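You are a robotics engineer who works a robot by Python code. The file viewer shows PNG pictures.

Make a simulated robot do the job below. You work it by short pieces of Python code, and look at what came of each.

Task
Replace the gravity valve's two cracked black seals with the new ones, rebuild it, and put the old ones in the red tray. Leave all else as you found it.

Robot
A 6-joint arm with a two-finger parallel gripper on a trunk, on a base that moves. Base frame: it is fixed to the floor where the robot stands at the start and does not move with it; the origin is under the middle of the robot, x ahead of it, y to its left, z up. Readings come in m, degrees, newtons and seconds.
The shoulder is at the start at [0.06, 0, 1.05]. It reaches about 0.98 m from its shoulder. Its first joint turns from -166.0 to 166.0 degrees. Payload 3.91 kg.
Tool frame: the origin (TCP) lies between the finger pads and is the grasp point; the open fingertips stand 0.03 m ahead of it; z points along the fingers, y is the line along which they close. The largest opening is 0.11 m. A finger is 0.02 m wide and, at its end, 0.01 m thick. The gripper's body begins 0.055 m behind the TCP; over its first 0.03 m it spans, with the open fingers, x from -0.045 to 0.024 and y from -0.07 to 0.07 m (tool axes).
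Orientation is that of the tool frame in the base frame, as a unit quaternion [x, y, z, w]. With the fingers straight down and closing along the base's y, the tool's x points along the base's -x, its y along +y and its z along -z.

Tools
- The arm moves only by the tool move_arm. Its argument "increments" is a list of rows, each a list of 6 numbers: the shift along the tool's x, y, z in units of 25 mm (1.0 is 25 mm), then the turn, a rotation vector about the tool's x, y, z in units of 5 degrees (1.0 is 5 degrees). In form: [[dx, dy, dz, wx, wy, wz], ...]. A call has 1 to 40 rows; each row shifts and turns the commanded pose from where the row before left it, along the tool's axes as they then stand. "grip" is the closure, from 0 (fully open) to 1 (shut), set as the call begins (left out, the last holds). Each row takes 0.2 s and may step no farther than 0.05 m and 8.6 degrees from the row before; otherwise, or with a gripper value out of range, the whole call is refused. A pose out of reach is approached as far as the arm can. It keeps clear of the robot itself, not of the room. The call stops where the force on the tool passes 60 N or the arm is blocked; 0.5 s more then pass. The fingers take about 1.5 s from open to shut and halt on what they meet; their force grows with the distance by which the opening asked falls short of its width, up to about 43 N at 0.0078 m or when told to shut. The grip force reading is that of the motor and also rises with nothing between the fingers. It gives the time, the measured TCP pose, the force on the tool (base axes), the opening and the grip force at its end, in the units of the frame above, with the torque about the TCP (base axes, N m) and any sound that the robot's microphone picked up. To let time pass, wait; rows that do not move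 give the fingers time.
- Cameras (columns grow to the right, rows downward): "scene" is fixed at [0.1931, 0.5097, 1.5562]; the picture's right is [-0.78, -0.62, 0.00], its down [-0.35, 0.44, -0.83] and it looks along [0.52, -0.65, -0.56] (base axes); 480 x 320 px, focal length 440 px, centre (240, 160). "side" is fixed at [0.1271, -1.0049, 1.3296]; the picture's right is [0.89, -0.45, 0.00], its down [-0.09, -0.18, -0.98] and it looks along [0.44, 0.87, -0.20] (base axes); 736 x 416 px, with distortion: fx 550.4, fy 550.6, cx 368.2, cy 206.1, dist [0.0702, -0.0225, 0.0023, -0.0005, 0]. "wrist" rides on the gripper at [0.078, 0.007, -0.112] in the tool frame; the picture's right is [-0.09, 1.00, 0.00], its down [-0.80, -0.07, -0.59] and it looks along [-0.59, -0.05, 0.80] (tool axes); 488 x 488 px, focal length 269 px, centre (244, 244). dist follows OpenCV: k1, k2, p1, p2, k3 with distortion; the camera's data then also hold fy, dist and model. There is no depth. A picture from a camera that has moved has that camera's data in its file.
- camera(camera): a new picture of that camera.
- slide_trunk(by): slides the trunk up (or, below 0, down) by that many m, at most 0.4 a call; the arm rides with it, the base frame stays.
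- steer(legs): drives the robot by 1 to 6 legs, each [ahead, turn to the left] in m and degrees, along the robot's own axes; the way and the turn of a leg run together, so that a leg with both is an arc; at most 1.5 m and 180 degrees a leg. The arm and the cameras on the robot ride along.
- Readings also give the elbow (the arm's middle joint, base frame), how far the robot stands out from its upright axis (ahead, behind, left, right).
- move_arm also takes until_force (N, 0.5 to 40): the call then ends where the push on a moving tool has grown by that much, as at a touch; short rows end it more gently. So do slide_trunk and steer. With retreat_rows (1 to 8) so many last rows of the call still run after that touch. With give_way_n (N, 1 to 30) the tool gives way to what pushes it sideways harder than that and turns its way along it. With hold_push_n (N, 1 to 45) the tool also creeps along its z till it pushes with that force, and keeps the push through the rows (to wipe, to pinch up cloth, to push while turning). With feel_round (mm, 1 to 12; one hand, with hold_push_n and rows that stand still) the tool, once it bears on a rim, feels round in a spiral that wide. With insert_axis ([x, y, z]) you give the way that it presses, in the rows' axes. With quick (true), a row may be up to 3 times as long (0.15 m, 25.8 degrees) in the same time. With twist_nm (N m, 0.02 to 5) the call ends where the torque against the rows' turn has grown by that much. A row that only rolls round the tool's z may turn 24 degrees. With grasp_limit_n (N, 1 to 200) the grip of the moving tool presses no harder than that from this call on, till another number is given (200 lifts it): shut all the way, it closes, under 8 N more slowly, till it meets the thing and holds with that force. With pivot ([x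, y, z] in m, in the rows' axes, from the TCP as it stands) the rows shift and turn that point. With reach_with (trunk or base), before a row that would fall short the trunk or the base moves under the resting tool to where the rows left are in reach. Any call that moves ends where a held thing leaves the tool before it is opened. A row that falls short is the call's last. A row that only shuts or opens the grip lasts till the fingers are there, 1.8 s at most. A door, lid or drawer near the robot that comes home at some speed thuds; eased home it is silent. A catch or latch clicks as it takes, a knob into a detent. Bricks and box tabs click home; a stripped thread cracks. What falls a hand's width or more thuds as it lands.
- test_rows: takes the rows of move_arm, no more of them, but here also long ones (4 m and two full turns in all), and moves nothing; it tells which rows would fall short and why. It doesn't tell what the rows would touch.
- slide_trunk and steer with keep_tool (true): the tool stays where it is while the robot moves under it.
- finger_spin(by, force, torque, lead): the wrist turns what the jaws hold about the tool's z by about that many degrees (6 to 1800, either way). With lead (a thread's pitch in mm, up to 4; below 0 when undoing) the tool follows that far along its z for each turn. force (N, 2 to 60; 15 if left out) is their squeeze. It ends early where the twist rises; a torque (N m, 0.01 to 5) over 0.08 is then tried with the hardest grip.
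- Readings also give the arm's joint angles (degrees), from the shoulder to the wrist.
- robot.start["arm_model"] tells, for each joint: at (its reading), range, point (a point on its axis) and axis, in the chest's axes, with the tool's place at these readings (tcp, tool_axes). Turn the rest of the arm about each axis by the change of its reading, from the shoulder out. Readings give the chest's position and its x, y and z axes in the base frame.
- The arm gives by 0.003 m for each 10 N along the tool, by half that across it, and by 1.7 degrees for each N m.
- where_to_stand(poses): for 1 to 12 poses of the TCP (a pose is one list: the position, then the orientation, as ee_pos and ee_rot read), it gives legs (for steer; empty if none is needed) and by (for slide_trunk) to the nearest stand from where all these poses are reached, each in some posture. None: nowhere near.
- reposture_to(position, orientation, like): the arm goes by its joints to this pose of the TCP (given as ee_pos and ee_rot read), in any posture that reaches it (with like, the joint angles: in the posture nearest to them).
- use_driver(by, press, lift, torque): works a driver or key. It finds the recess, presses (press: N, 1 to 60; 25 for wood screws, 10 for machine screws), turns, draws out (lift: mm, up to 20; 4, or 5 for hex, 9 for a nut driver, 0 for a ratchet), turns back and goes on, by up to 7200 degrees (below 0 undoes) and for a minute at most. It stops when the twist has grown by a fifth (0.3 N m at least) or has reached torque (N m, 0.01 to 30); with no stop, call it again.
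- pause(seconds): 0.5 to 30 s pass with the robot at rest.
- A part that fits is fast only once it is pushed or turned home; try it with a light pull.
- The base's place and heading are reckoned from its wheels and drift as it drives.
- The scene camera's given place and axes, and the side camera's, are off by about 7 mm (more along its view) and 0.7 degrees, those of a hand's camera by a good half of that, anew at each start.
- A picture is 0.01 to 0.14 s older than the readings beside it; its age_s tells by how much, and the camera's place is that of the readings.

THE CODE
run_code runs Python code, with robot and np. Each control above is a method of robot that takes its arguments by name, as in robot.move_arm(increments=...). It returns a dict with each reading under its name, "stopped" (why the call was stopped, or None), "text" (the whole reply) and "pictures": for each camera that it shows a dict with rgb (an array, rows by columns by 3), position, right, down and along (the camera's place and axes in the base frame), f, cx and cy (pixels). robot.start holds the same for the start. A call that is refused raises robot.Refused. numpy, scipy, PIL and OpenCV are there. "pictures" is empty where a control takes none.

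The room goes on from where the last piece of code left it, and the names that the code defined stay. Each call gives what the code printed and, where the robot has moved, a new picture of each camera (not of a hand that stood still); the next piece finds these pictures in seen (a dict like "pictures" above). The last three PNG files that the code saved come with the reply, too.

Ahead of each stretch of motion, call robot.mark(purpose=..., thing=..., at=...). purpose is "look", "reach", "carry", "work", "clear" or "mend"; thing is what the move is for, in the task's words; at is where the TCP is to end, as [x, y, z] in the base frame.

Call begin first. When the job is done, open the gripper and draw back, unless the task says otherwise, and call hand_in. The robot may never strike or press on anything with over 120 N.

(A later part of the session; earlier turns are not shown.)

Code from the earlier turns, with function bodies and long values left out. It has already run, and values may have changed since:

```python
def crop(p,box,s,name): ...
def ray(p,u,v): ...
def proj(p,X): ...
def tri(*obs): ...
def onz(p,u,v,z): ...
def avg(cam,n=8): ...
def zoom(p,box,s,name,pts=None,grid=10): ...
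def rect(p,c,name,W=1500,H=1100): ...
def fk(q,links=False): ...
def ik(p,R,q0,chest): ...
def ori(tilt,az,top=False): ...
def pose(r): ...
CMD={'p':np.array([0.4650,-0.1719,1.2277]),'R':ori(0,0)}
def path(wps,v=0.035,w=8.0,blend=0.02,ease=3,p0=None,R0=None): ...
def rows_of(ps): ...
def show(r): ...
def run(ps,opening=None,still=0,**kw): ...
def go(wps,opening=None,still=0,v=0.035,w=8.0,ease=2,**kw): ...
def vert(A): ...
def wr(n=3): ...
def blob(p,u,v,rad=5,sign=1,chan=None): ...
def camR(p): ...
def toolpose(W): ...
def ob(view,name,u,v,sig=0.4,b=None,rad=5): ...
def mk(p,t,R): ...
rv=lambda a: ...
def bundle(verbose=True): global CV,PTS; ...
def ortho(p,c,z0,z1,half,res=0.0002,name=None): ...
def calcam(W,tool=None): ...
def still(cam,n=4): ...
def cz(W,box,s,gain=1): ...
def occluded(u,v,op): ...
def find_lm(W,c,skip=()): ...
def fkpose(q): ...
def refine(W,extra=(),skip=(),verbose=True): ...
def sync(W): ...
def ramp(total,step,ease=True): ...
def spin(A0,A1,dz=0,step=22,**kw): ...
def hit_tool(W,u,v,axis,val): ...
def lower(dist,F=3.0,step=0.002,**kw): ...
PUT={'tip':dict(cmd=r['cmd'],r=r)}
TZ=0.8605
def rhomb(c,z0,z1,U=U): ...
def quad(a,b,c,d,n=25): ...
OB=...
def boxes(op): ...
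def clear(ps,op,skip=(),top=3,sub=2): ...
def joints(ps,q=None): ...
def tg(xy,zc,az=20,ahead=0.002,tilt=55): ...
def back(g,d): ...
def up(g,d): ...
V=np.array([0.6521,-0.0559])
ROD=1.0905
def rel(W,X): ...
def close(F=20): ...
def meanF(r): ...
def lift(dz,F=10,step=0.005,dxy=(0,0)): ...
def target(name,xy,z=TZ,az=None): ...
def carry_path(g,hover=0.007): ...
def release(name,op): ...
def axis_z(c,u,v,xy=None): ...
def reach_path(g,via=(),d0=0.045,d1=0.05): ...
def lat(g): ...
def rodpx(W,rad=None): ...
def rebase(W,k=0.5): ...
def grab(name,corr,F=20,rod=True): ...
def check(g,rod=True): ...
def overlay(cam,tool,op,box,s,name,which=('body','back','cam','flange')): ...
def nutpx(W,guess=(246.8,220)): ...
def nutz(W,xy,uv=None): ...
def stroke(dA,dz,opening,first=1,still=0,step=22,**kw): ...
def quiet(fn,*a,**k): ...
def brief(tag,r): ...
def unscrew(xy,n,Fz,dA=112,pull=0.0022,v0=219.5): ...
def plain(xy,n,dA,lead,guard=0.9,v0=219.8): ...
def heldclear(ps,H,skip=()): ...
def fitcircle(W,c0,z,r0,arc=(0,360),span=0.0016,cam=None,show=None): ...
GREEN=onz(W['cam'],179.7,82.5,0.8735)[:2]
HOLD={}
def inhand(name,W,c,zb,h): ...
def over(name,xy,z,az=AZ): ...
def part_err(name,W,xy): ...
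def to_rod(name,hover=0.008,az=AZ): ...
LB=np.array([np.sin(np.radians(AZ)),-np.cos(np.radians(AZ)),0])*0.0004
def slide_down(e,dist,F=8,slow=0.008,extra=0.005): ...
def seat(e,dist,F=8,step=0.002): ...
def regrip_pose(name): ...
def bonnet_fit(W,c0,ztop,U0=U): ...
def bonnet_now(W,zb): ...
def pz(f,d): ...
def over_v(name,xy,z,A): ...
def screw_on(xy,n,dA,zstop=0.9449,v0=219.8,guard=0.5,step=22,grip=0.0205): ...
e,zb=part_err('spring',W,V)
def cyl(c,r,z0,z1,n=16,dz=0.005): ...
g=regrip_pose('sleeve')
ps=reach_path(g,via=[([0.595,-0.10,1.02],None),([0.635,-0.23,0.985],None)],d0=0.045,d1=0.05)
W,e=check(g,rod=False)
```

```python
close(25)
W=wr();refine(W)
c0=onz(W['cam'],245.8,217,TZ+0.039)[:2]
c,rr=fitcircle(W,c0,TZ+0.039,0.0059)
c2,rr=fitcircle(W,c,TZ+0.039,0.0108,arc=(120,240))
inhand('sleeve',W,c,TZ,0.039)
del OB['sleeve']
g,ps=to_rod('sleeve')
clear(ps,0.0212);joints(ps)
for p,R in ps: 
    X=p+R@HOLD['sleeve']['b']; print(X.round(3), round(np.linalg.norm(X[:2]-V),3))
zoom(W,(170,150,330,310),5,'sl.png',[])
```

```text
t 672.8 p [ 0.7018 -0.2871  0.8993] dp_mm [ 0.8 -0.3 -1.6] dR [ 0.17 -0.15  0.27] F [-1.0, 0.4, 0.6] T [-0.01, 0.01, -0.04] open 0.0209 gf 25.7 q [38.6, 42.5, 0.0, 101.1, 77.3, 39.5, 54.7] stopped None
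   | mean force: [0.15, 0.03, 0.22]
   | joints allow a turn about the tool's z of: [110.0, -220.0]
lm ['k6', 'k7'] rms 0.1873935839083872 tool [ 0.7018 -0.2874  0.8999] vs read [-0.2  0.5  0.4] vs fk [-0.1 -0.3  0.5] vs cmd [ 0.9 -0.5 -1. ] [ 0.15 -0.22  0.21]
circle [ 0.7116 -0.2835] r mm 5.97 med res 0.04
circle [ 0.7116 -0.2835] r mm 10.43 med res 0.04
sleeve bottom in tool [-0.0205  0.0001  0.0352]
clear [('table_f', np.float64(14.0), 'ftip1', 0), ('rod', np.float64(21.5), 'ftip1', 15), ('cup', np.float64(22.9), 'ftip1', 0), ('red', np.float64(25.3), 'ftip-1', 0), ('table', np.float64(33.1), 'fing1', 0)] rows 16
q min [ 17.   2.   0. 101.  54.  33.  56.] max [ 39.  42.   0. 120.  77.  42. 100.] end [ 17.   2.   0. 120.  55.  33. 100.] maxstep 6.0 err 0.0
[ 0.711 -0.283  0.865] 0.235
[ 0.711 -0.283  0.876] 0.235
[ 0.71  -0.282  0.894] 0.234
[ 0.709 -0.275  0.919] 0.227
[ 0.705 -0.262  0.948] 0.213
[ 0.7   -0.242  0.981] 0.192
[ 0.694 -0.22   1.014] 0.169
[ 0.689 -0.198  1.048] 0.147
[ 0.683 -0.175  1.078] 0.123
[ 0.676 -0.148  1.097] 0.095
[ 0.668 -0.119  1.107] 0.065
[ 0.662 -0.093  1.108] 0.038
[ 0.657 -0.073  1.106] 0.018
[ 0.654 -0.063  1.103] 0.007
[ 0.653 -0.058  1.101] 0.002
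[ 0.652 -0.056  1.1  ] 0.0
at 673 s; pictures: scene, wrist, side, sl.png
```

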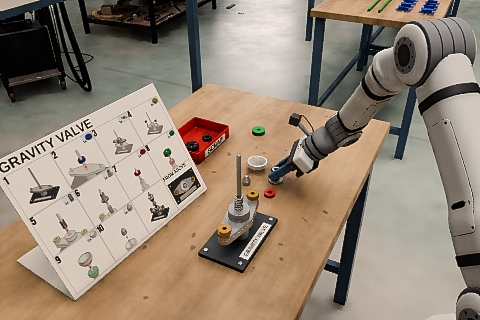

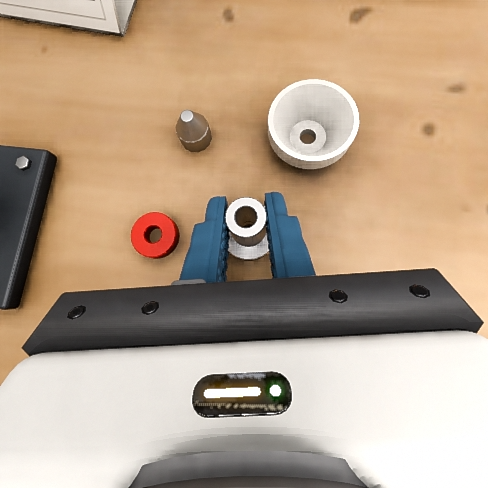

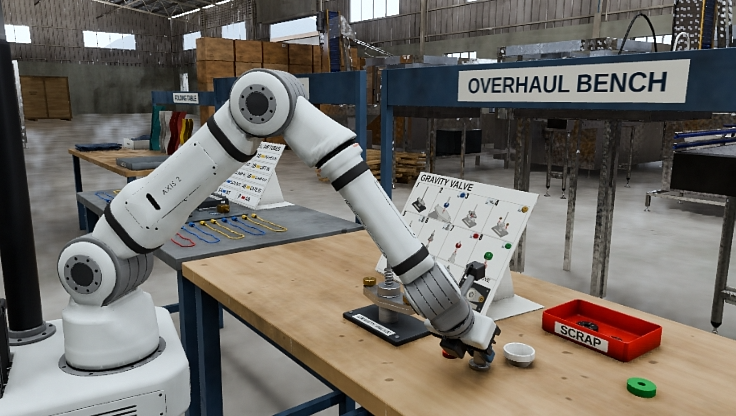

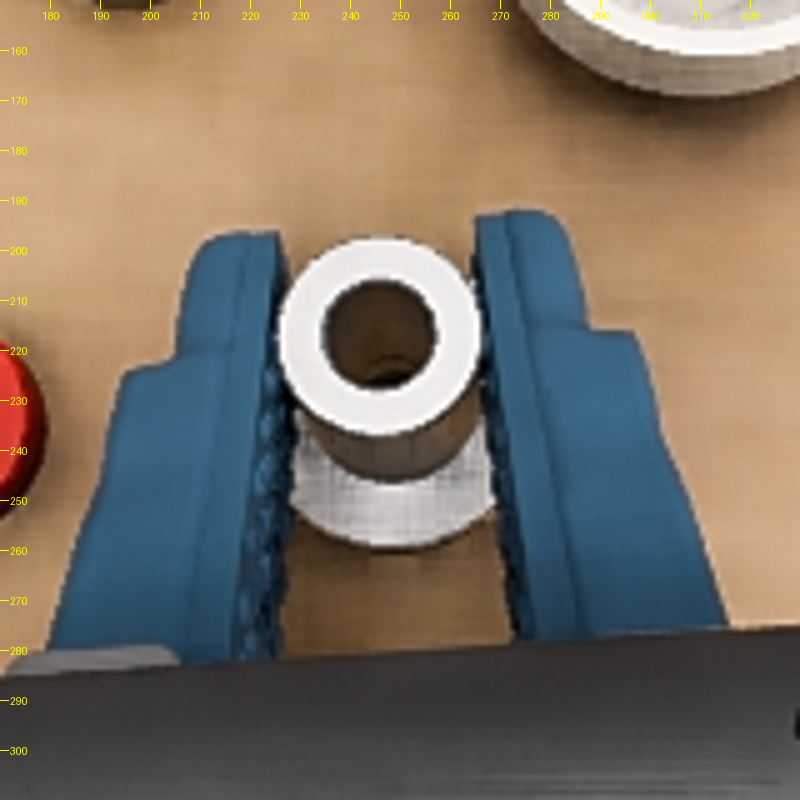

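```python
robot.mark(purpose='carry',thing='sleeve',at=[float(g[0][0]),float(g[0][1]),float(g[0][2]-(ROD+0.008-0.984))])
run(ps)
W=wr();refine(W);e,zb=part_err('sleeve',W,V)
zoom(W,(170,150,330,310),5,'sl.png',[])
```

```text
t 676.3 p [ 0.6422 -0.0583  1.1402] dp_mm [-0.2  1.4  0.3] dR [ 0.1  -0.06  0.38] F [0.0, 0.2, -1.0] T [0.01, 0.01, 0.0] open 0.0208 gf 25.3 q [17.1, 2.1, 0.0, 119.9, 55.8, 33.1, 99.0] stopped None
   | joints allow a turn about the tool's z of: [70.0, -270.0]
lm ['k4', 'k5', 'k6', 'k7'] rms 0.0756597279603133 tool [ 0.6424 -0.0593  1.1402] vs read [ 0.4 -0.3 -0. ] vs fk [-0.1 -0.7  0.6] vs cmd [-0.1  0.4  0.3] [ 0.09 -0.18  0.21]
sleeve bottom at [ 0.6522 -0.0554  1.1009] xy err mm [0.1 0.5] lean deg [0.04 0.06]
at 676 s; pictures: scene, wrist, side, sl.png
```

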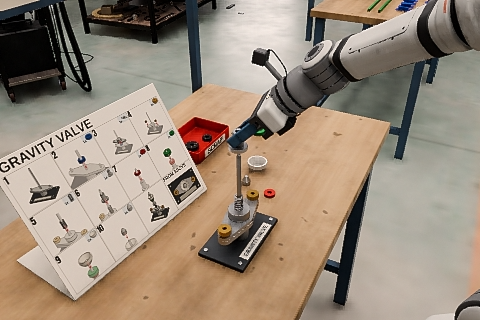

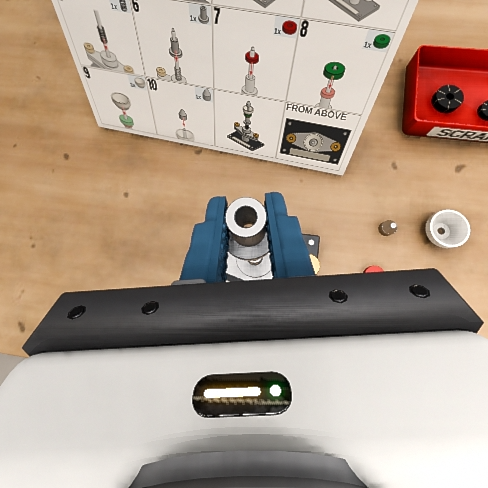

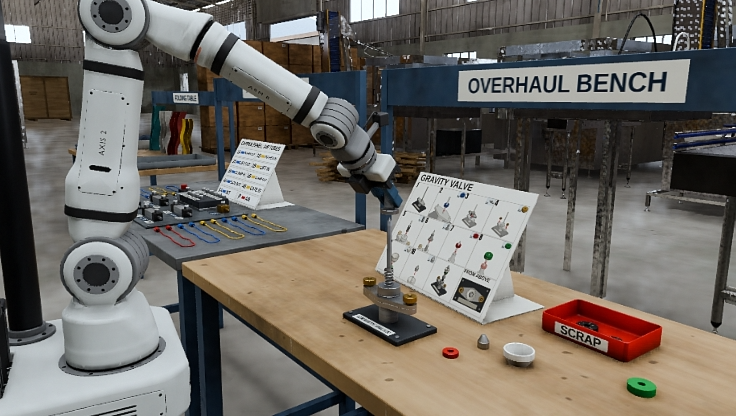

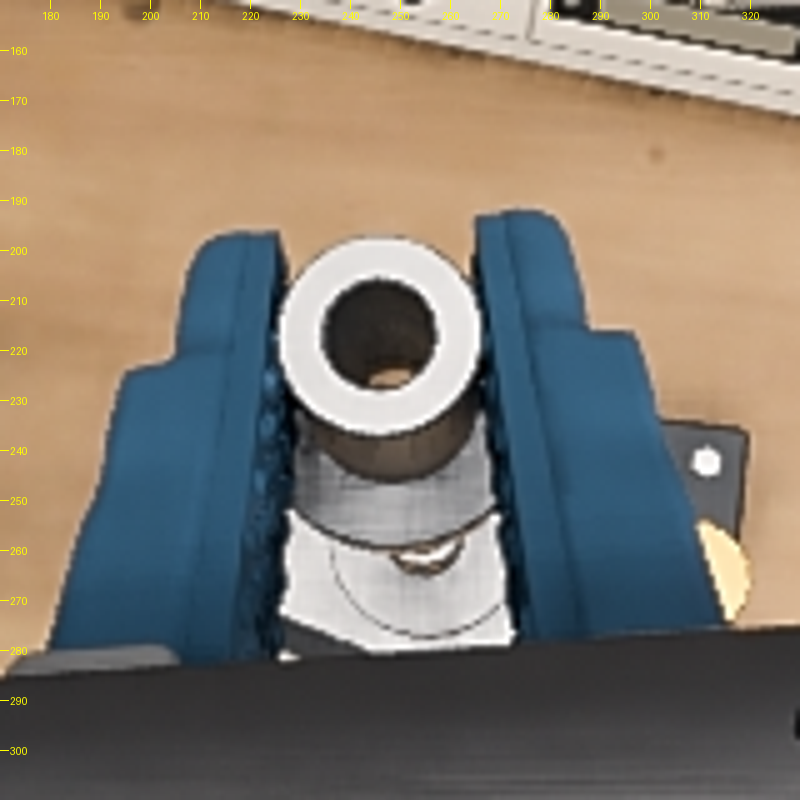

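```python
rebase(W,1.0)
r=slide_down(e*0.8-LB*0.5, zb-0.984, 8, extra=0.004)
W=wr();refine(W);e,zb=part_err('sleeve',W,V)
zoom(W,(170,150,330,310),5,'sl.png',[])
```

```text
t 683.0 p [ 0.6419 -0.0585  1.0224] dp_mm [-0.5  1.4  3. ] dR [ 0.17 -0.15  0.27] F [0.5, 0.0, 1.7] T [-0.02, 0.02, -0.01] open 0.0208 gf 25.5 q [17.2, 12.7, 0.0, 128.5, 88.4, 26.9, 61.8] stopped stopped in row 23: the force on the tool changed by as much as was asked; the commanded pose now lies on the row's line, as far along as the tool got
   | joints allow a turn about the tool's z of: [110.0, -230.0]
   | stopped in row 23: the force on the tool changed by as much as was asked; the commanded pose now lies on the row's line, as far along as the tool got
   rows 23
lm ['sBR', 'k4', 'k6'] rms 0.09316388952549498 tool [ 0.6423 -0.0595  1.0231] vs read [ 0.5 -0.2  0.2] vs fk [-0.3 -0.1  0.3] vs cmd [-0.1  0.4  0.5] [ 0.11 -0.25  0.19]
sleeve bottom at [ 0.6521 -0.0556  0.9838] xy err mm [-0.   0.3] lean deg [-0.03  0.04]
at 683 s; pictures: scene, wrist, side, sl.png
```

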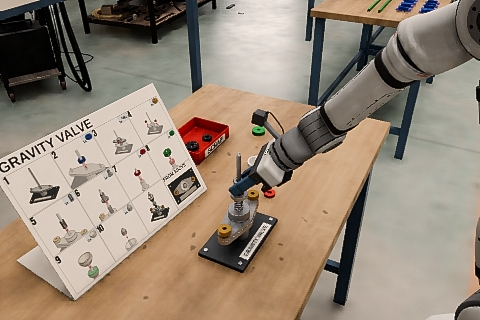

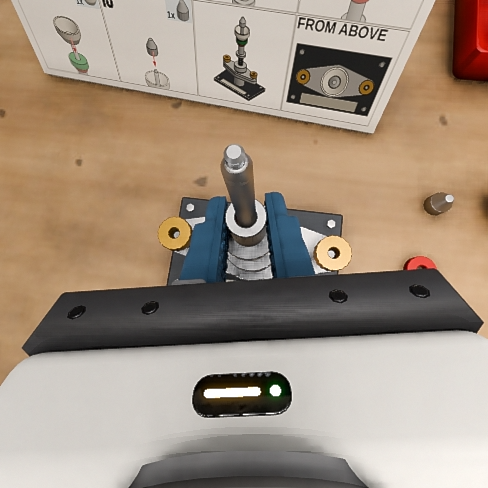

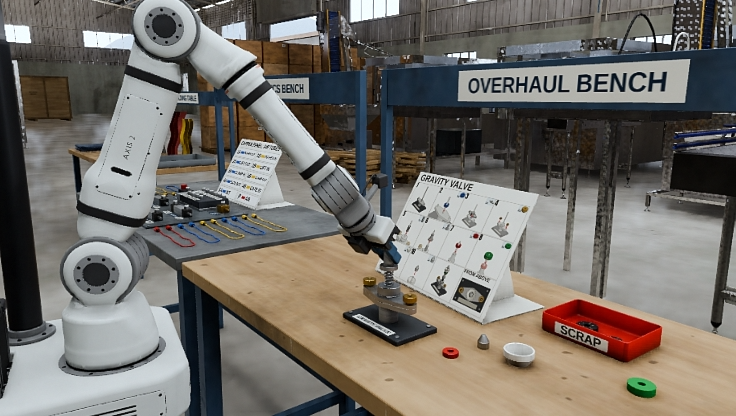

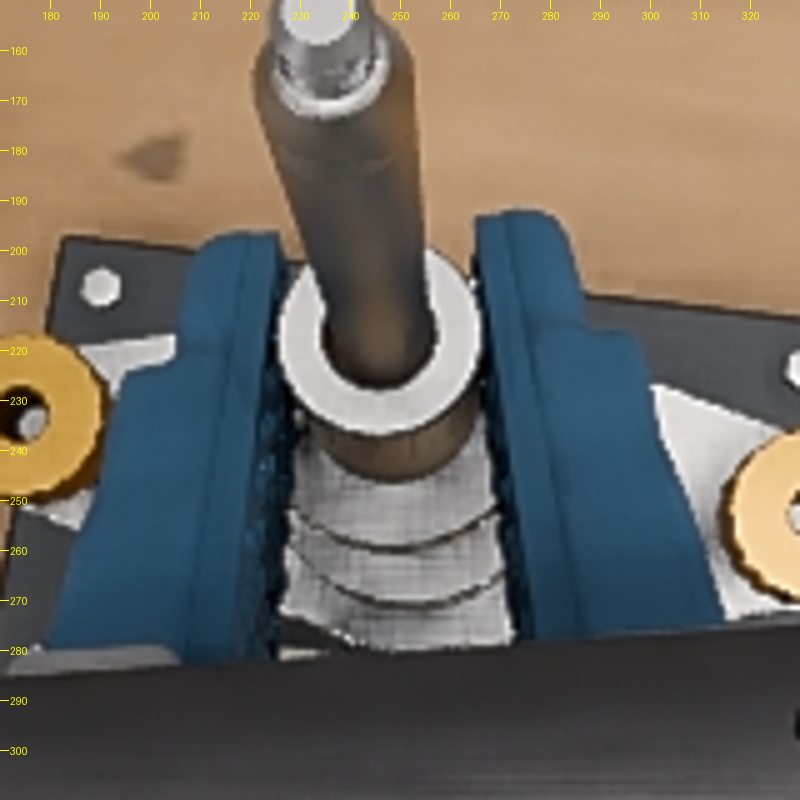

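```python
OB['sleeve']=np.r_[cyl(V,0.0107,0.984,1.023),cyl(V,0.019,0.984,0.990)]
g=regrip_pose('red');print(g[0], PUT['red']['cmd'][0], PUT['red']['Wh']['tool'][0] if 'tool' in PUT['red']['Wh'] else None)
ps=reach_path(g,via=[([0.598,-0.11,1.045],None),([0.62,-0.20,0.985],None)],d0=0.045,d1=0.05)
clear(ps,0.042,top=5);joints(ps)
for p,R in ps: print(p.round(3))
zoom(PUT['red']['W'],(170,150,330,310),5,'r0.png',[])
print(PUT['red']['r']['ee_pos'],PUT['red']['r']['text'][:600])
```

```text
[ 0.676  -0.2307  0.8894] [ 0.6773 -0.2305  0.8891] [ 0.6769 -0.23    0.8896]
clear [('table_f', np.float64(0.6), 'ftip1', 13), ('red', np.float64(6.5), 'ftip-1', 12), ('sleeve', np.float64(6.6), 'ftip1', 0), ('rod', np.float64(13.6), 'ftip-1', 3), ('spring', np.float64(16.7), 'ftip-1', 0), ('table', np.float64(19.7), 'fing1', 13), ('nR', np.float64(39.9), 'ftip-1', 7)] rows 14
q min [ 17.   7.   0. 112.  77.  27.  44.] max [ 38.  39.   0. 130.  89.  38.  71.] end [ 35.  39.   0. 112.  89.  36.  44.] maxstep 6.0 err 0.0
[ 0.64  -0.061  1.026]
[ 0.635 -0.063  1.033]
[ 0.626 -0.067  1.046]
[ 0.615 -0.079  1.053]
[ 0.608 -0.1    1.048]
[ 0.606 -0.131  1.031]
[ 0.611 -0.164  1.008]
[ 0.621 -0.194  0.983]
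[ 0.632 -0.219  0.956]
[ 0.644 -0.233  0.931]
[ 0.657 -0.237  0.911]
[ 0.667 -0.234  0.899]
[ 0.674 -0.232  0.892]
[ 0.676 -0.231  0.889]
[0.6769, -0.2307, 0.889] time_s: 198.1
ee_pos: [0.6769, -0.2307, 0.889]
ee_rot: [0.907, 0.176, 0.375, -0.072]
wrist_force: [-0.2, 1.4, 0.8]
torque: [-0.01, -0.02, -0.02]
opening: 0.0284
grip_force: 16.9
joint angles: [35.1, 38.7, 0.0, 112.0, 89.2, 36.3, 43.5]
elbow: [0.3683, -0.16, 1.3389]
joints allow a turn about the tool's z of: [130.0, -210.0]
trunk travel left (down, up): [-0.475, 0.135]
robot x, y, heading: [0.0788, 0.0005, -0.0]
stands out: [0.633, 0.26, 0.263, 0.345]
chest position: [0.0782, -0.0009, 1.0492]
chest axes: [[1.0, -0.0004, -0.0001], [0.0004, 1.0, 0.0], [0.0001, 0.0, 1.0]]
stopped in row 7: the for
at 683 s; pictures: r0.png
```

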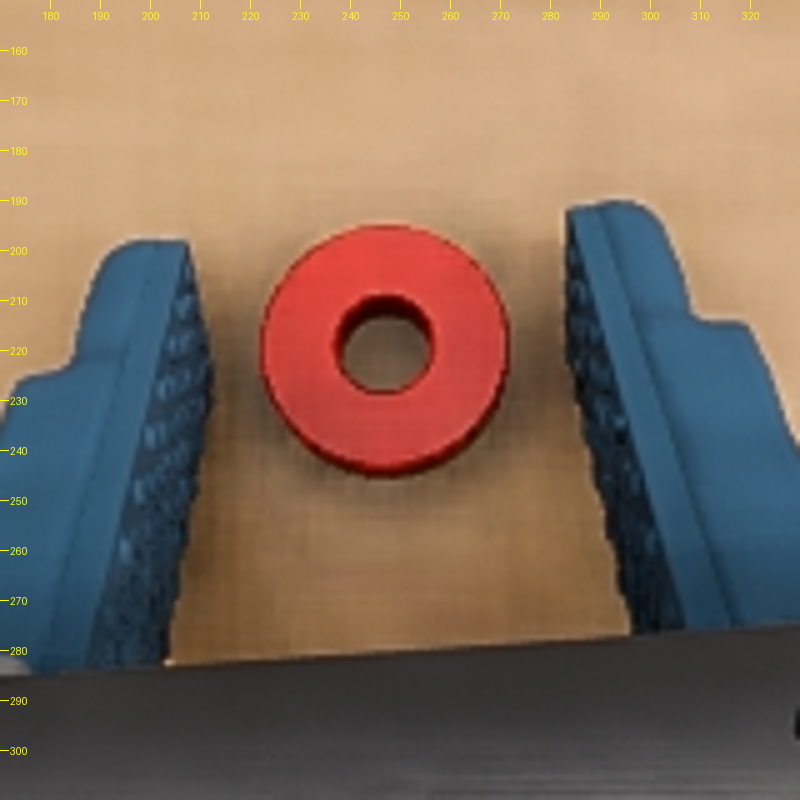

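```python
gh=(g[0]+[0,0,0.006],g[1])
ps=reach_path(gh,via=[([0.598,-0.11,1.045],None),([0.62,-0.20,0.99],None)],d0=0.045,d1=0.05)
robot.mark(purpose='clear',thing='sleeve',at=[float(x) for x in ps[2][0]])
run([],opening=0.042,still=1)
robot.mark(purpose='reach',thing='red ring',at=[float(x) for x in g[0]])
run(ps)
W,e=check(gh,rod=False)
c0=onz(W['cam'],247.4,222,TZ+0.0085)[:2]
c,rr=fitcircle(W,c0,TZ+0.0085,0.0144,arc=(-100,100))
c1,rr=fitcircle(PUT['red']['W'],c0,TZ+0.0085,0.0144,arc=(-100,100))
zoom(W,(170,150,330,310),5,'r.png',[])
```

```text
t 683.8 p [ 0.6419 -0.0584  1.0221] dp_mm [-0.5  1.5 -0.5] dR [ 0.17 -0.15  0.27] F [0.5, -0.1, -0.3] T [-0.03, 0.02, 0.03] open 0.0419 gf 0.1 q [17.2, 12.7, 0.0, 128.5, 88.4, 26.9, 61.7] stopped None
   | mean force: [0.07, 0.14, 0.24]
   | joints allow a turn about the tool's z of: [110.0, -230.0]
t 686.8 p [ 0.6749 -0.2297  0.8946] dp_mm [-1.1  1.  -0.8] dR [ 0.06 -0.17  0.23] F [0.8, 0.1, 0.8] T [0.0, 0.0, -0.02] open 0.0419 gf 0.0 q [35.3, 38.2, 0.0, 112.1, 88.3, 36.9, 44.3] stopped None
   | joints allow a turn about the tool's z of: [120.0, -210.0]
lm ['sBR'] rms 0.06292493389768139 tool [ 0.6758 -0.2299  0.8954] vs read [0.2 0.6 0.6] vs fk [-0.4  0.3  1.6] vs cmd [-0.2  0.8  0. ] [ 0.07 -0.26  0.22]
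err fwd,left,up mm [0.1 0.8 0. ]
circle [ 0.6894 -0.2254] r mm 14.92 med res 0.08
circle [ 0.6901 -0.2251] r mm 14.33 med res 0.11
at 687 s; pictures: scene, wrist, side, r.png
```

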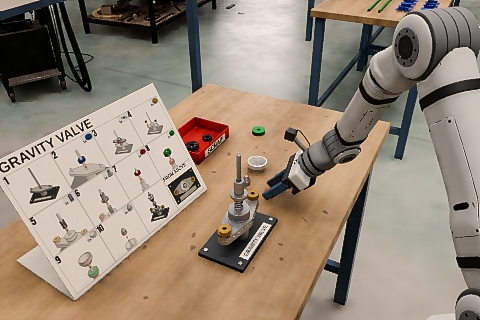

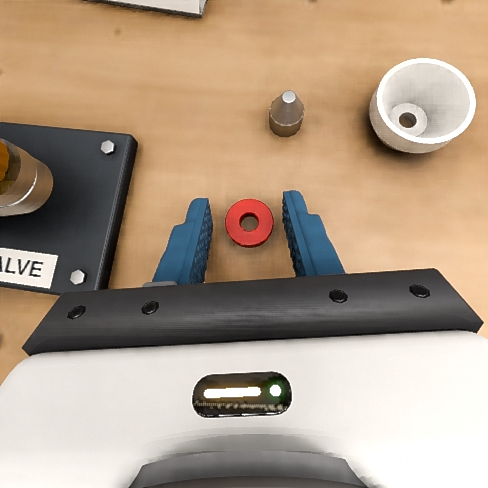

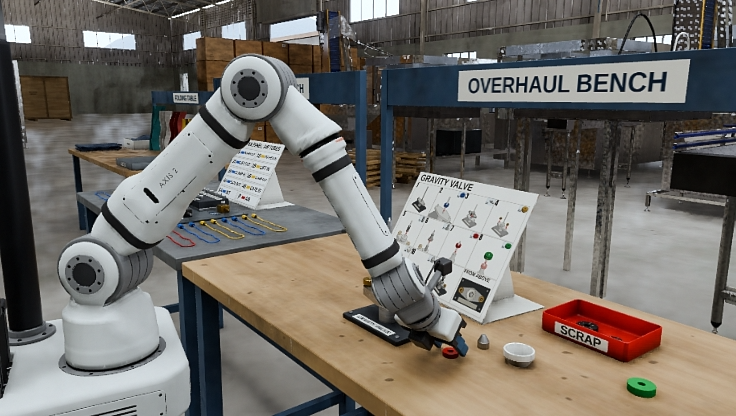

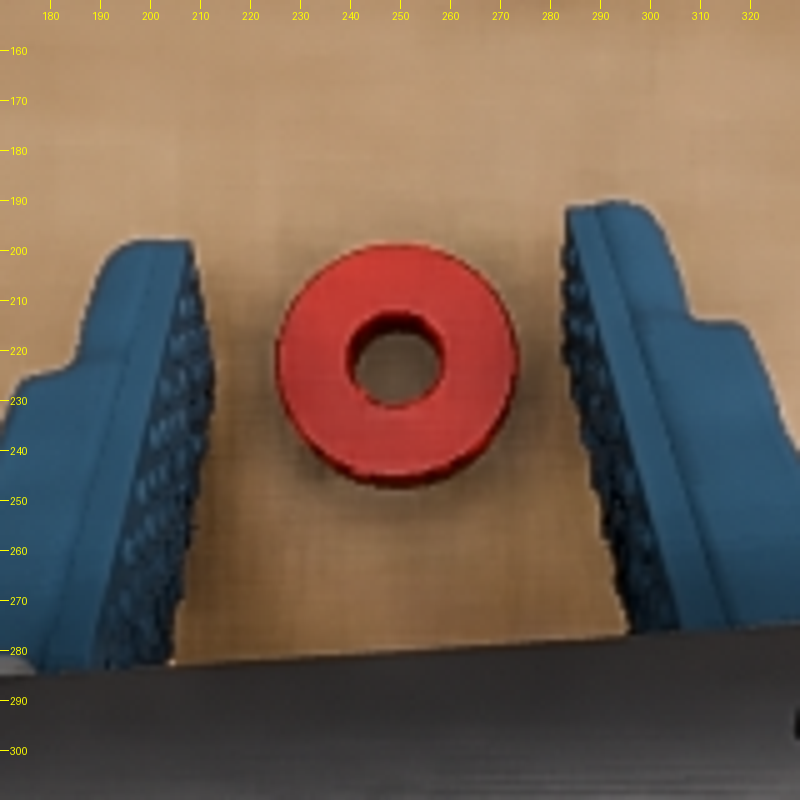

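```python
f,l=lat(g)
p0=CMD['p'].copy();p1=g[0]-l*0.0007+[0,0,0.0005]
r=run([(p0+(p1-p0)*k,g[1]) for k in (0.45,0.8,1.0)],until_force=4)
if r['stopped']:
    print('touch')
else:
    close(18)
    W=wr();refine(W)
    c0=onz(W['cam'],247.4,219.7,TZ+0.0085)[:2]
    c,rr=fitcircle(W,c0,TZ+0.0085,0.0058)
    c1,rr=fitcircle(W,c0,TZ+0.0085,0.0144,arc=(-70,70))
    zoom(W,(170,150,330,310),5,'r.png',[])
```

```text
t 687.7 p [ 0.6761 -0.2303  0.8889] dp_mm [-0.2  1.  -1. ] dR [ 0.17 -0.15  0.27] F [0.6, 0.3, 0.3] T [-0.03, -0.03, 0.0] open 0.0419 gf 0.0 q [35.2, 38.9, 0.0, 112.0, 89.2, 36.8, 43.2] stopped None
   | joints allow a turn about the tool's z of: [130.0, -210.0]
t 688.9 p [ 0.6761 -0.2303  0.8889] dp_mm [-0.2  1.  -1. ] dR [ 0.2  -0.3   0.28] F [-1.1, 0.6, -0.3] T [0.01, 0.0, -0.01] open 0.0285 gf 16.0 q [35.2, 38.9, 0.0, 112.0, 89.3, 36.9, 43.1] stopped None
   | mean force: [-0.39, 0.01, 0.75]
   | joints allow a turn about the tool's z of: [130.0, -210.0]
lm ['sBR'] rms 0.06170057464496249 tool [ 0.6765 -0.23    0.8893] vs read [-0.1  0.9  0.5] vs fk [-0.6 -0.5  1. ] vs cmd [ 0.2  1.3 -0.5] [ 0.19 -0.31  0.27]
circle [ 0.6893 -0.2249] r mm 6.2 med res 0.06
circle [ 0.6889 -0.225 ] r mm 15.3 med res 0.06
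at 689 s; pictures: scene, wrist, side, r.png
```

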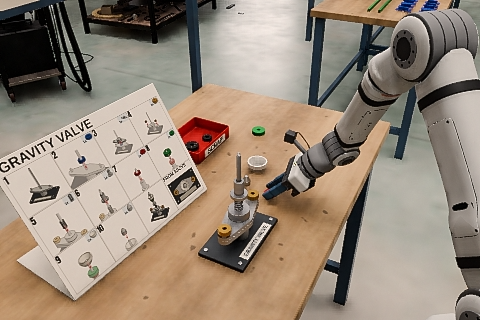

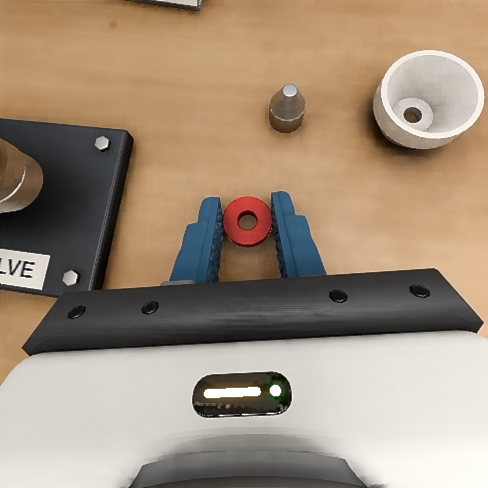

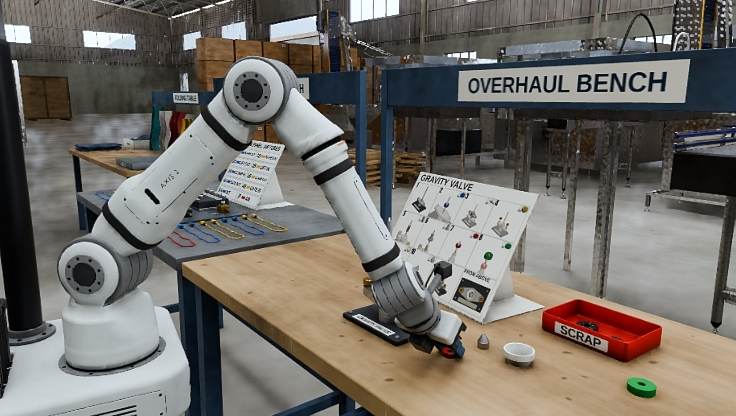

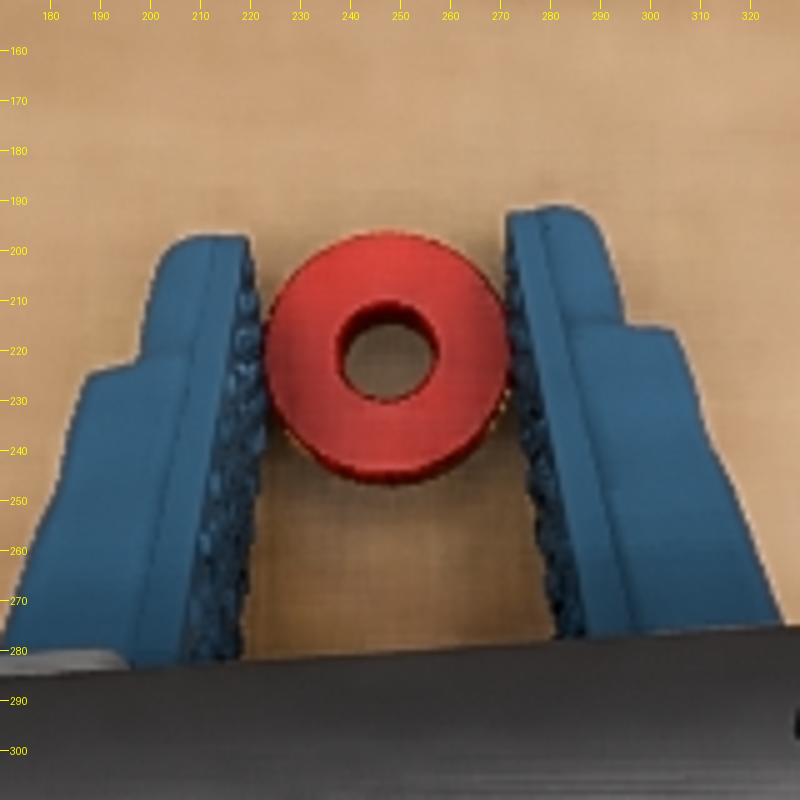

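```python
inhand('red',W,c,TZ,0.0085)
del OB['red']
g,ps=to_rod('red',hover=0.009)
clear(ps,0.0285);joints(ps)
for p,R in ps: 
    X=p+R@HOLD['red']['b']; print(X.round(3), round(np.linalg.norm(X[:2]-V),3))
```

```text
red bottom in tool [-0.0108  0.0001  0.0301]
clear [('table_f', np.float64(3.1), 'ftip1', 0), ('rod', np.float64(13.9), 'ftip-1', 13), ('table', np.float64(22.2), 'fing1', 0), ('tip', np.float64(45.9), 'ftip1', 1), ('nR', np.float64(58.1), 'ftip-1', 4)] rows 15
q min [ 17.   2.   0. 112.  56.  32.  45.] max [ 35.  38.   0. 121.  88.  40.  97.] end [ 17.   2.   0. 121.  57.  32.  97.] maxstep 8.0 err 0.0
[ 0.689 -0.226  0.865] 0.174
[ 0.689 -0.226  0.876] 0.174
[ 0.689 -0.226  0.895] 0.174
[ 0.688 -0.221  0.922] 0.169
[ 0.686 -0.213  0.956] 0.16
[ 0.683 -0.2    0.994] 0.148
[ 0.68  -0.187  1.034] 0.134
[ 0.677 -0.172  1.07 ] 0.119
[ 0.672 -0.15   1.094] 0.096
[ 0.666 -0.122  1.107] 0.068
[ 0.661 -0.095  1.109] 0.04
[ 0.656 -0.075  1.107] 0.019
[ 0.654 -0.063  1.105] 0.008
[ 0.653 -0.058  1.102] 0.002
[ 0.652 -0.056  1.102] 0.0
at 689 s; pictures: none, as the robot has not moved
```

```python
robot.mark(purpose='carry',thing='red ring',at=[float(g[0][0]),float(g[0][1]),float(g[0][2]-(ROD+0.009-1.0232))])
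run(ps)
W=wr();refine(W);e,zb=part_err('red',W,V)
print(proj(W['cam'],np.array([[*V,ROD],[*V,zb+0.0085],[*V,zb]])))
cc,rr=fitcircle(W,V+e[:2],zb+0.0085,0.006)
zoom(W,(210,185,290,265),10,'r.png',[])
```

```text
t 692.2 p [ 0.6393 -0.0601  1.1311] dp_mm [-0.2  0.8  0.7] dR [ 0.2  -0.3   0.28] F [0.0, -0.1, -0.3] T [0.0, 0.04, -0.01] open 0.0287 gf 15.8 q [17.5, 2.4, 0.0, 121.3, 58.3, 32.3, 95.9] stopped None
   | joints allow a turn about the tool's z of: [70.0, -270.0]
lm ['k4', 'k5', 'k6', 'k7'] rms 0.10390444684801031 tool [ 0.6392 -0.0606  1.1303] vs read [ 0.3 -0.3 -0.5] vs fk [-0.2  0.   0.4] vs cmd [-0.3  0.4 -0.1] [ 0.09 -0.33  0.18]
red bottom at [ 0.6519 -0.0555  1.1014] xy err mm [-0.2  0.4] lean deg [-0.02  0.1 ]
[[249.5815 227.8426]
 [248.1743 220.5168]
 [248.8293 223.9265]]
circle [ 0.6523 -0.0552] r mm 5.86 med res 0.11
at 692 s; pictures: scene, wrist, side, r.png
```

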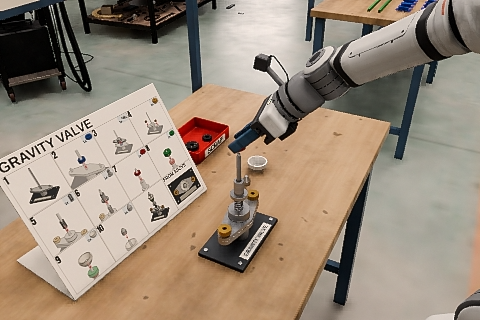

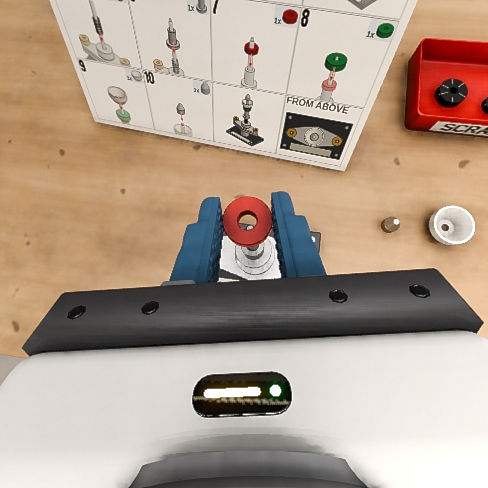

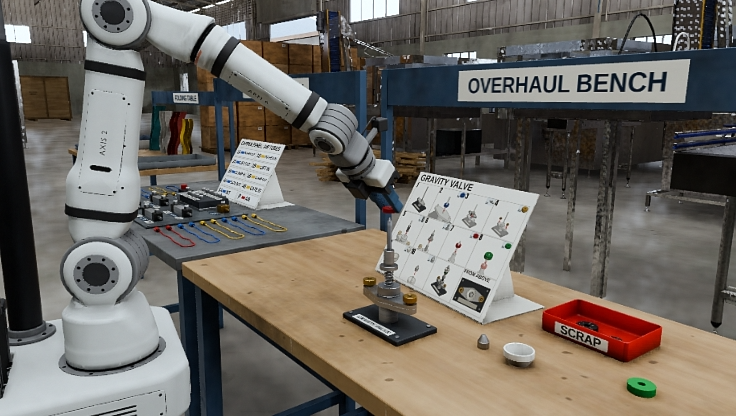

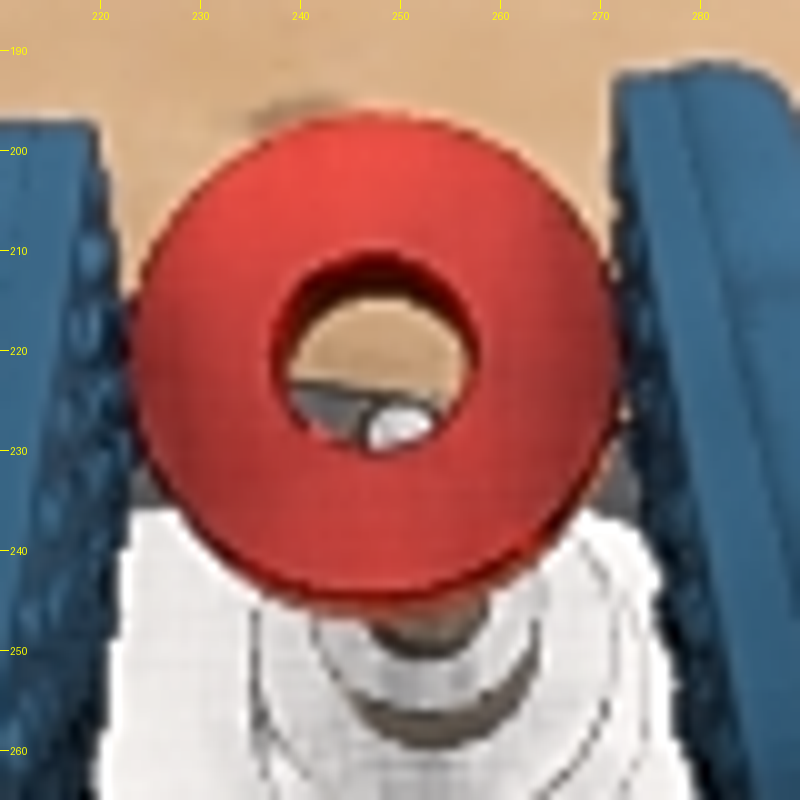

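```python
rebase(W,1.0)
e=np.array([*(0.5*(e[:2]+cc-V)),0])
r=slide_down(e*0.8-LB*0.5, zb-1.0232, 6, extra=0.004)
W=wr();refine(W);e,zb=part_err('red',W,V)
zoom(W,(170,150,330,310),5,'r.png',[])
```

```text
t 694.2 p [ 0.6404 -0.0598  1.1093] dp_mm [ 1.2  1.4 61.3] dR [ 0.08 -0.28  0.22] F [-0.8, 0.6, -1.2] T [-0.01, -0.02, -0.02] open 0.0287 gf 15.8 q [17.5, 4.0, 0.0, 122.9, 62.9, 30.7, 90.5] stopped stopped in row 6: the force on the tool changed by as much as was asked; the commanded pose now lies on the row's line, as far along as the tool got
   | joints allow a turn about the tool's z of: [80.0, -260.0]
   | stopped in row 6: the force on the tool changed by as much as was asked; the commanded pose now lies on the row's line, as far along as the tool got
   rows 18
lm ['k4', 'k5', 'k6', 'k7'] rms 0.06809589604303776 tool [ 0.64   -0.0611  1.1099] vs read [-0.1 -0.8  0.2] vs fk [-0.3 -0.1 -0.3] vs cmd [0.8 0.1 0.2] [ 0.05 -0.28  0.19]
red bottom at [ 0.6528 -0.056   1.081 ] xy err mm [ 0.7 -0.1] lean deg [0.03 0.15]
at 694 s; pictures: scene, wrist, side, r.png
```

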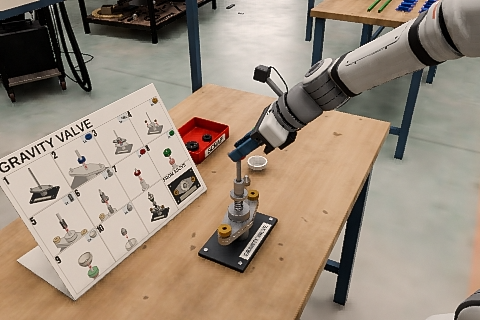

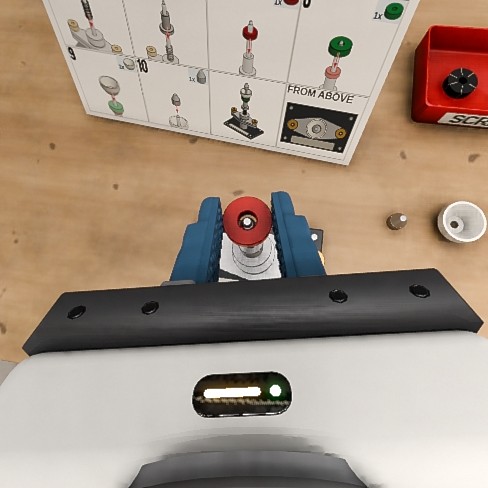

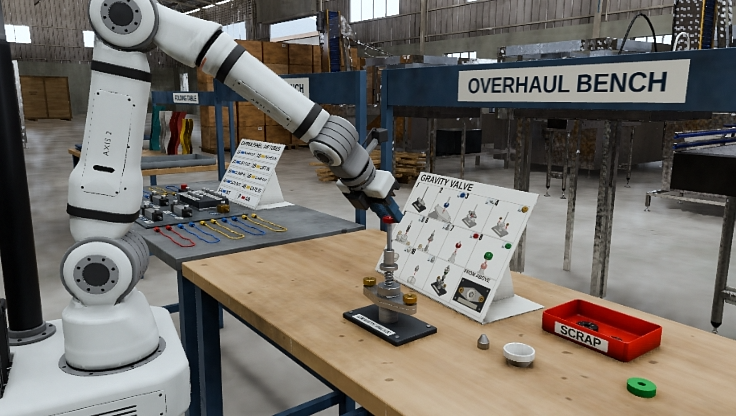

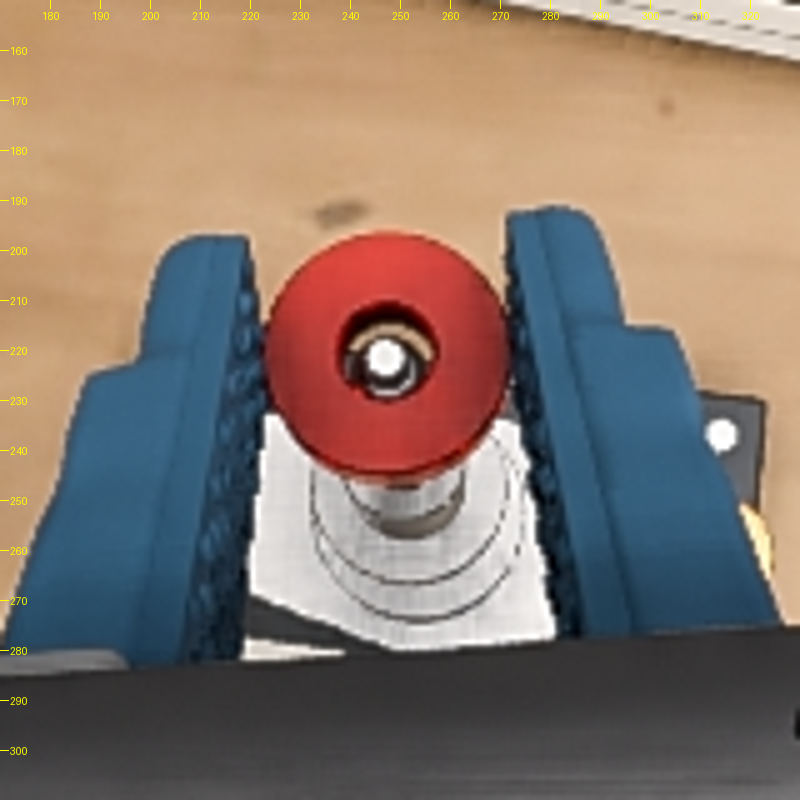

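```python
cc,rr=fitcircle(W,V+e[:2],zb+0.0085,0.006)
ct,rt=fitcircle(W,V,ROD,0.0022,span=0.001)
print('hole - rodtop mm',(cc-ct)*1000)
rebase(W,1.0)
e2=np.array([*(cc-ct),0]);e2=0.5*(e2+e)
print(e2*1000)
r=slide_down(e2, zb-1.0232, 8, extra=0.004)
W=wr();refine(W);e,zb=part_err('red',W,V)
zoom(W,(170,150,330,310),5,'r.png',[])
```

```text
circle [ 0.6531 -0.0554] r mm 5.68 med res 0.24
circle [ 0.6519 -0.0562] r mm 2.08 med res 0.04
hole - rodtop mm [1.137  0.7911]
[0.9049 0.3583 0.    ]
t 698.6 p [ 0.6389 -0.062   1.0505] dp_mm [-0.2 -0.6  2.4] dR [ 0.05 -0.44  0.08] F [0.5, 0.1, 1.9] T [0.02, -0.04, -0.01] open 0.0287 gf 15.8 q [17.7, 9.3, 0.0, 127.4, 79.6, 27.7, 71.3] stopped stopped in row 16: the force on the tool changed by as much as was asked; the commanded pose now lies on the row's line, as far along as the tool got
   | joints allow a turn about the tool's z of: [100.0, -240.0]
   | stopped in row 16: the force on the tool changed by as much as was asked; the commanded pose now lies on the row's line, as far along as the tool got
   rows 16
lm ['sBR', 'k4', 'k5', 'k6'] rms 0.1076895355279994 tool [ 0.6386 -0.0616  1.0515] vs read [-0.2  0.6 -0. ] vs fk [-0.4  0.1  0.4] vs cmd [-0.5 -0.2  0.7] [ 0.1  -0.4   0.19]
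red bottom at [ 0.6514 -0.0565  1.0226] xy err mm [-0.7 -0.6] lean deg [-0.09  0.1 ]
at 699 s; pictures: scene, wrist, side, r.png
```

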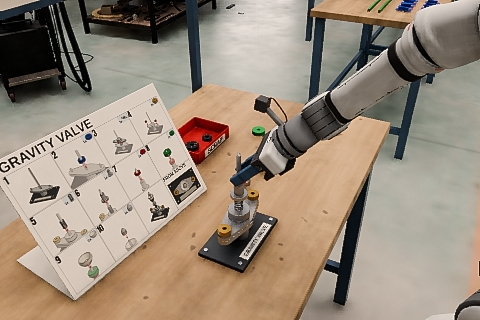

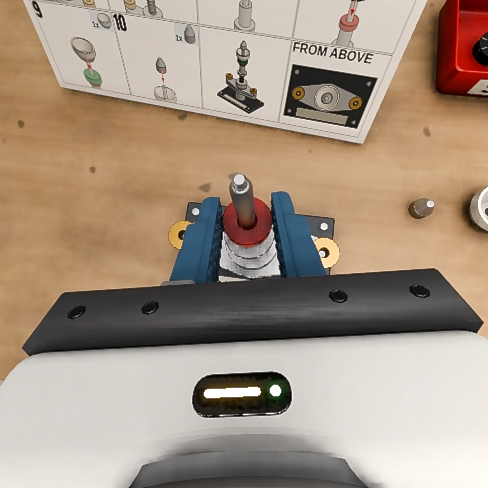

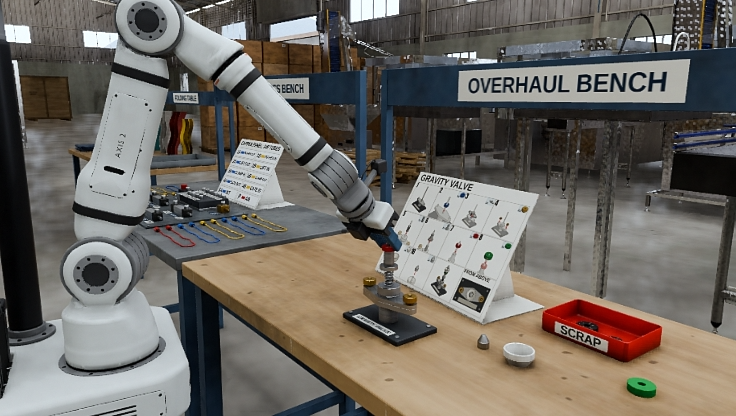

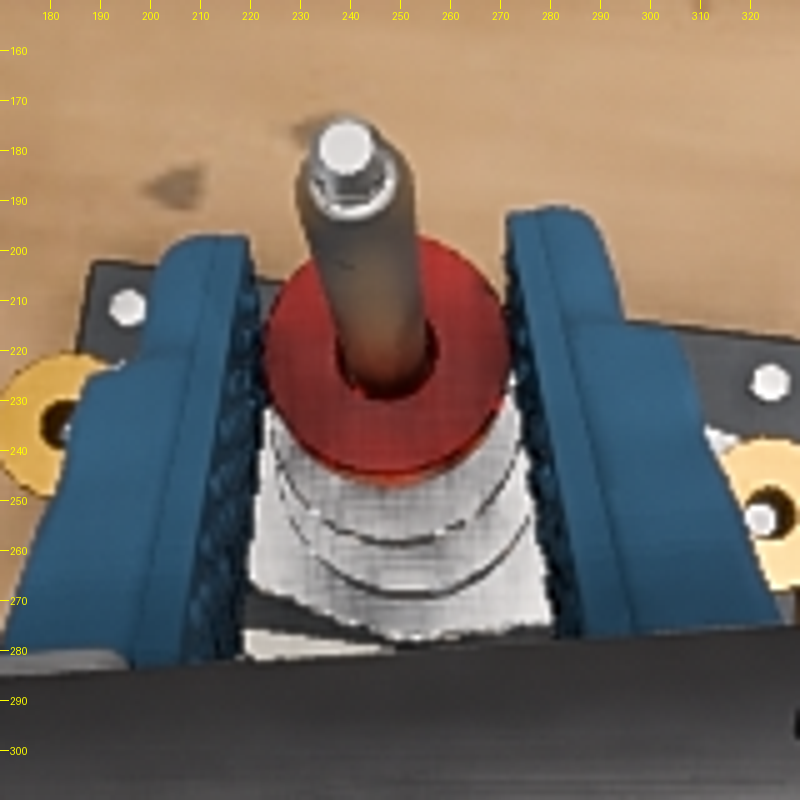

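```python
OB['red']=cyl(V,0.0145,1.023,1.0315)
print(GREEN)
for tilt in (45,48,50,52,55):
  for az in (10,0,-10,-20):
    g=tg(GREEN,TZ+0.002,az,0.001,tilt)
    ps=reach_path(g,via=[([0.60,-0.11,1.07],None),([0.70,-0.32,1.02],None)],d0=0.045,d1=0.05)
    print(tilt,az,g[0].round(3),end=' ');joints(ps)
```

```text
[ 0.8962 -0.4606]
45 10 [ 0.883 -0.463  0.89 ] q min [18.  4.  0. 11. 40. 27. 71.] max [ 41.  86.   0. 128.  78.  57. 117.] end [ 39.  86.   0.  11.  40.  57. 117.] maxstep 11.0 err 0.0012
45 0 [ 0.883 -0.461  0.89 ] q min [18.  4.  0. 36. 42. 27. 71.] max [ 41.  74.   0. 128.  78.  45. 117.] end [ 38.  74.   0.  36.  42.  40. 117.] maxstep 9.0 err 0.0
45 -10 [ 0.883 -0.458  0.89 ] q min [18.  4.  0. 45. 39. 27. 71.] max [ 40.  70.   0. 128.  78.  44. 126.] end [ 36.  70.   0.  45.  39.  29. 126.] maxstep 10.0 err 0.0
45 -20 [ 0.883 -0.456  0.89 ] q min [18.  4.  0. 49. 27. 19. 71.] max [ 40.  67.   0. 128.  78.  44. 144.] end [ 34.  67.   0.  49.  27.  21. 144.] maxstep 15.0 err 0.0
48 10 [ 0.881 -0.463  0.89 ] q min [18.  4.  0. 24. 47. 27. 71.] max [ 42.  80.   0. 128.  78.  51. 108.] end [ 40.  80.   0.  24.  47.  51. 108.] maxstep 10.0 err 0.0
48 0 [ 0.881 -0.461  0.89 ] q min [18.  4.  0. 41. 50. 27. 71.] max [ 41.  72.   0. 128.  78.  45. 109.] end [ 38.  72.   0.  41.  50.  37. 109.] maxstep 8.0 err 0.0
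48 -10 [ 0.881 -0.458  0.89 ] q min [18.  4.  0. 49. 48. 25. 71.] max [ 41.  68.   0. 128.  78.  44. 117.] end [ 36.  68.   0.  49.  48.  26. 117.] maxstep 7.0 err 0.0
48 -20 [ 0.882 -0.455  0.89 ] q min [18.  4.  0. 53. 38. 15. 71.] max [ 40.  66.   0. 128.  78.  44. 134.] end [ 34.  66.   0.  53.  38.  17. 134.] maxstep 13.0 err 0.0
50 10 [ 0.88  -0.463  0.889] q min [18.  4.  0. 28. 51. 27. 71.] max [ 42.  79.   0. 128.  78.  49. 103.] end [ 40.  79.   0.  28.  51.  49. 103.] maxstep 10.0 err 0.0
50 0 [ 0.88  -0.461  0.889] q min [18.  4.  0. 43. 55. 27. 71.] max [ 41.  72.   0. 128.  78.  45. 104.] end [ 38.  72.   0.  43.  55.  35. 104.] maxstep 8.0 err 0.0
50 -10 [ 0.88  -0.458  0.889] q min [18.  4.  0. 51. 55. 24. 71.] max [ 41.  68.   0. 128.  78.  44. 110.] end [ 36.  68.   0.  51.  55.  24. 110.] maxstep 6.0 err 0.0
50 -20 [ 0.881 -0.455  0.889] q min [18.  4.  0. 55. 48. 13. 71.] max [ 40.  66.   0. 128.  78.  44. 124.] end [ 34.  66.   0.  55.  48.  15. 124.] maxstep 10.0 err 0.0
52 10 [ 0.88  -0.464  0.888] q min [18.  4.  0. 31. 55. 27. 71.] max [ 42.  78.   0. 128.  78.  47.  99.] end [40. 78.  0. 31. 55. 47. 99.] maxstep 9.0 err 0.0
52 0 [ 0.879 -0.461  0.888] q min [18.  4.  0. 45. 60. 27. 71.] max [ 41.  71.   0. 128.  78.  45.  99.] end [38. 71.  0. 45. 60. 34. 99.] maxstep 7.0 err 0.0
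52 -10 [ 0.88  -0.458  0.888] q min [18.  4.  0. 53. 63. 23. 71.] max [ 41.  67.   0. 128.  78.  44. 102.] end [ 36.  67.   0.  53.  63.  23. 102.] maxstep 6.0 err 0.0
52 -20 [ 0.88  -0.455  0.888] q min [18.  4.  0. 57. 60. 12. 71.] max [ 40.  65.   0. 128.  81.  44. 111.] end [ 34.  65.   0.  57.  60.  13. 111.] maxstep 9.0 err 0.0
55 10 [ 0.878 -0.464  0.887] q min [18.  4.  0. 35. 61. 27. 71.] max [ 43.  77.   0. 128.  78.  46.  93.] end [41. 77.  0. 35. 61. 46. 93.] maxstep 9.0 err 0.0
55 0 [ 0.878 -0.461  0.887] q min [18.  4.  0. 48. 63. 27. 71.] max [ 41.  71.   0. 128.  78.  45.  91.] end [39. 71.  0. 48. 69. 34. 91.] maxstep 7.0 err 0.0
55 -10 [ 0.878 -0.457  0.887] q min [18.  4.  0. 55. 63. 22. 71.] max [ 41.  67.   0. 128.  84.  44.  89.] end [37. 67.  0. 55. 76. 22. 89.] maxstep 6.0 err 0.0
55 -20 [ 0.879 -0.454  0.887] q min [18.  4.  0. 60. 63. 12. 70.] max [ 40.  65.   0. 128.  99.  44.  88.] end [34. 65.  0. 60. 84. 12. 88.] maxstep 8.0 err 0.0
at 699 s; pictures: none, as the robot has not moved
```

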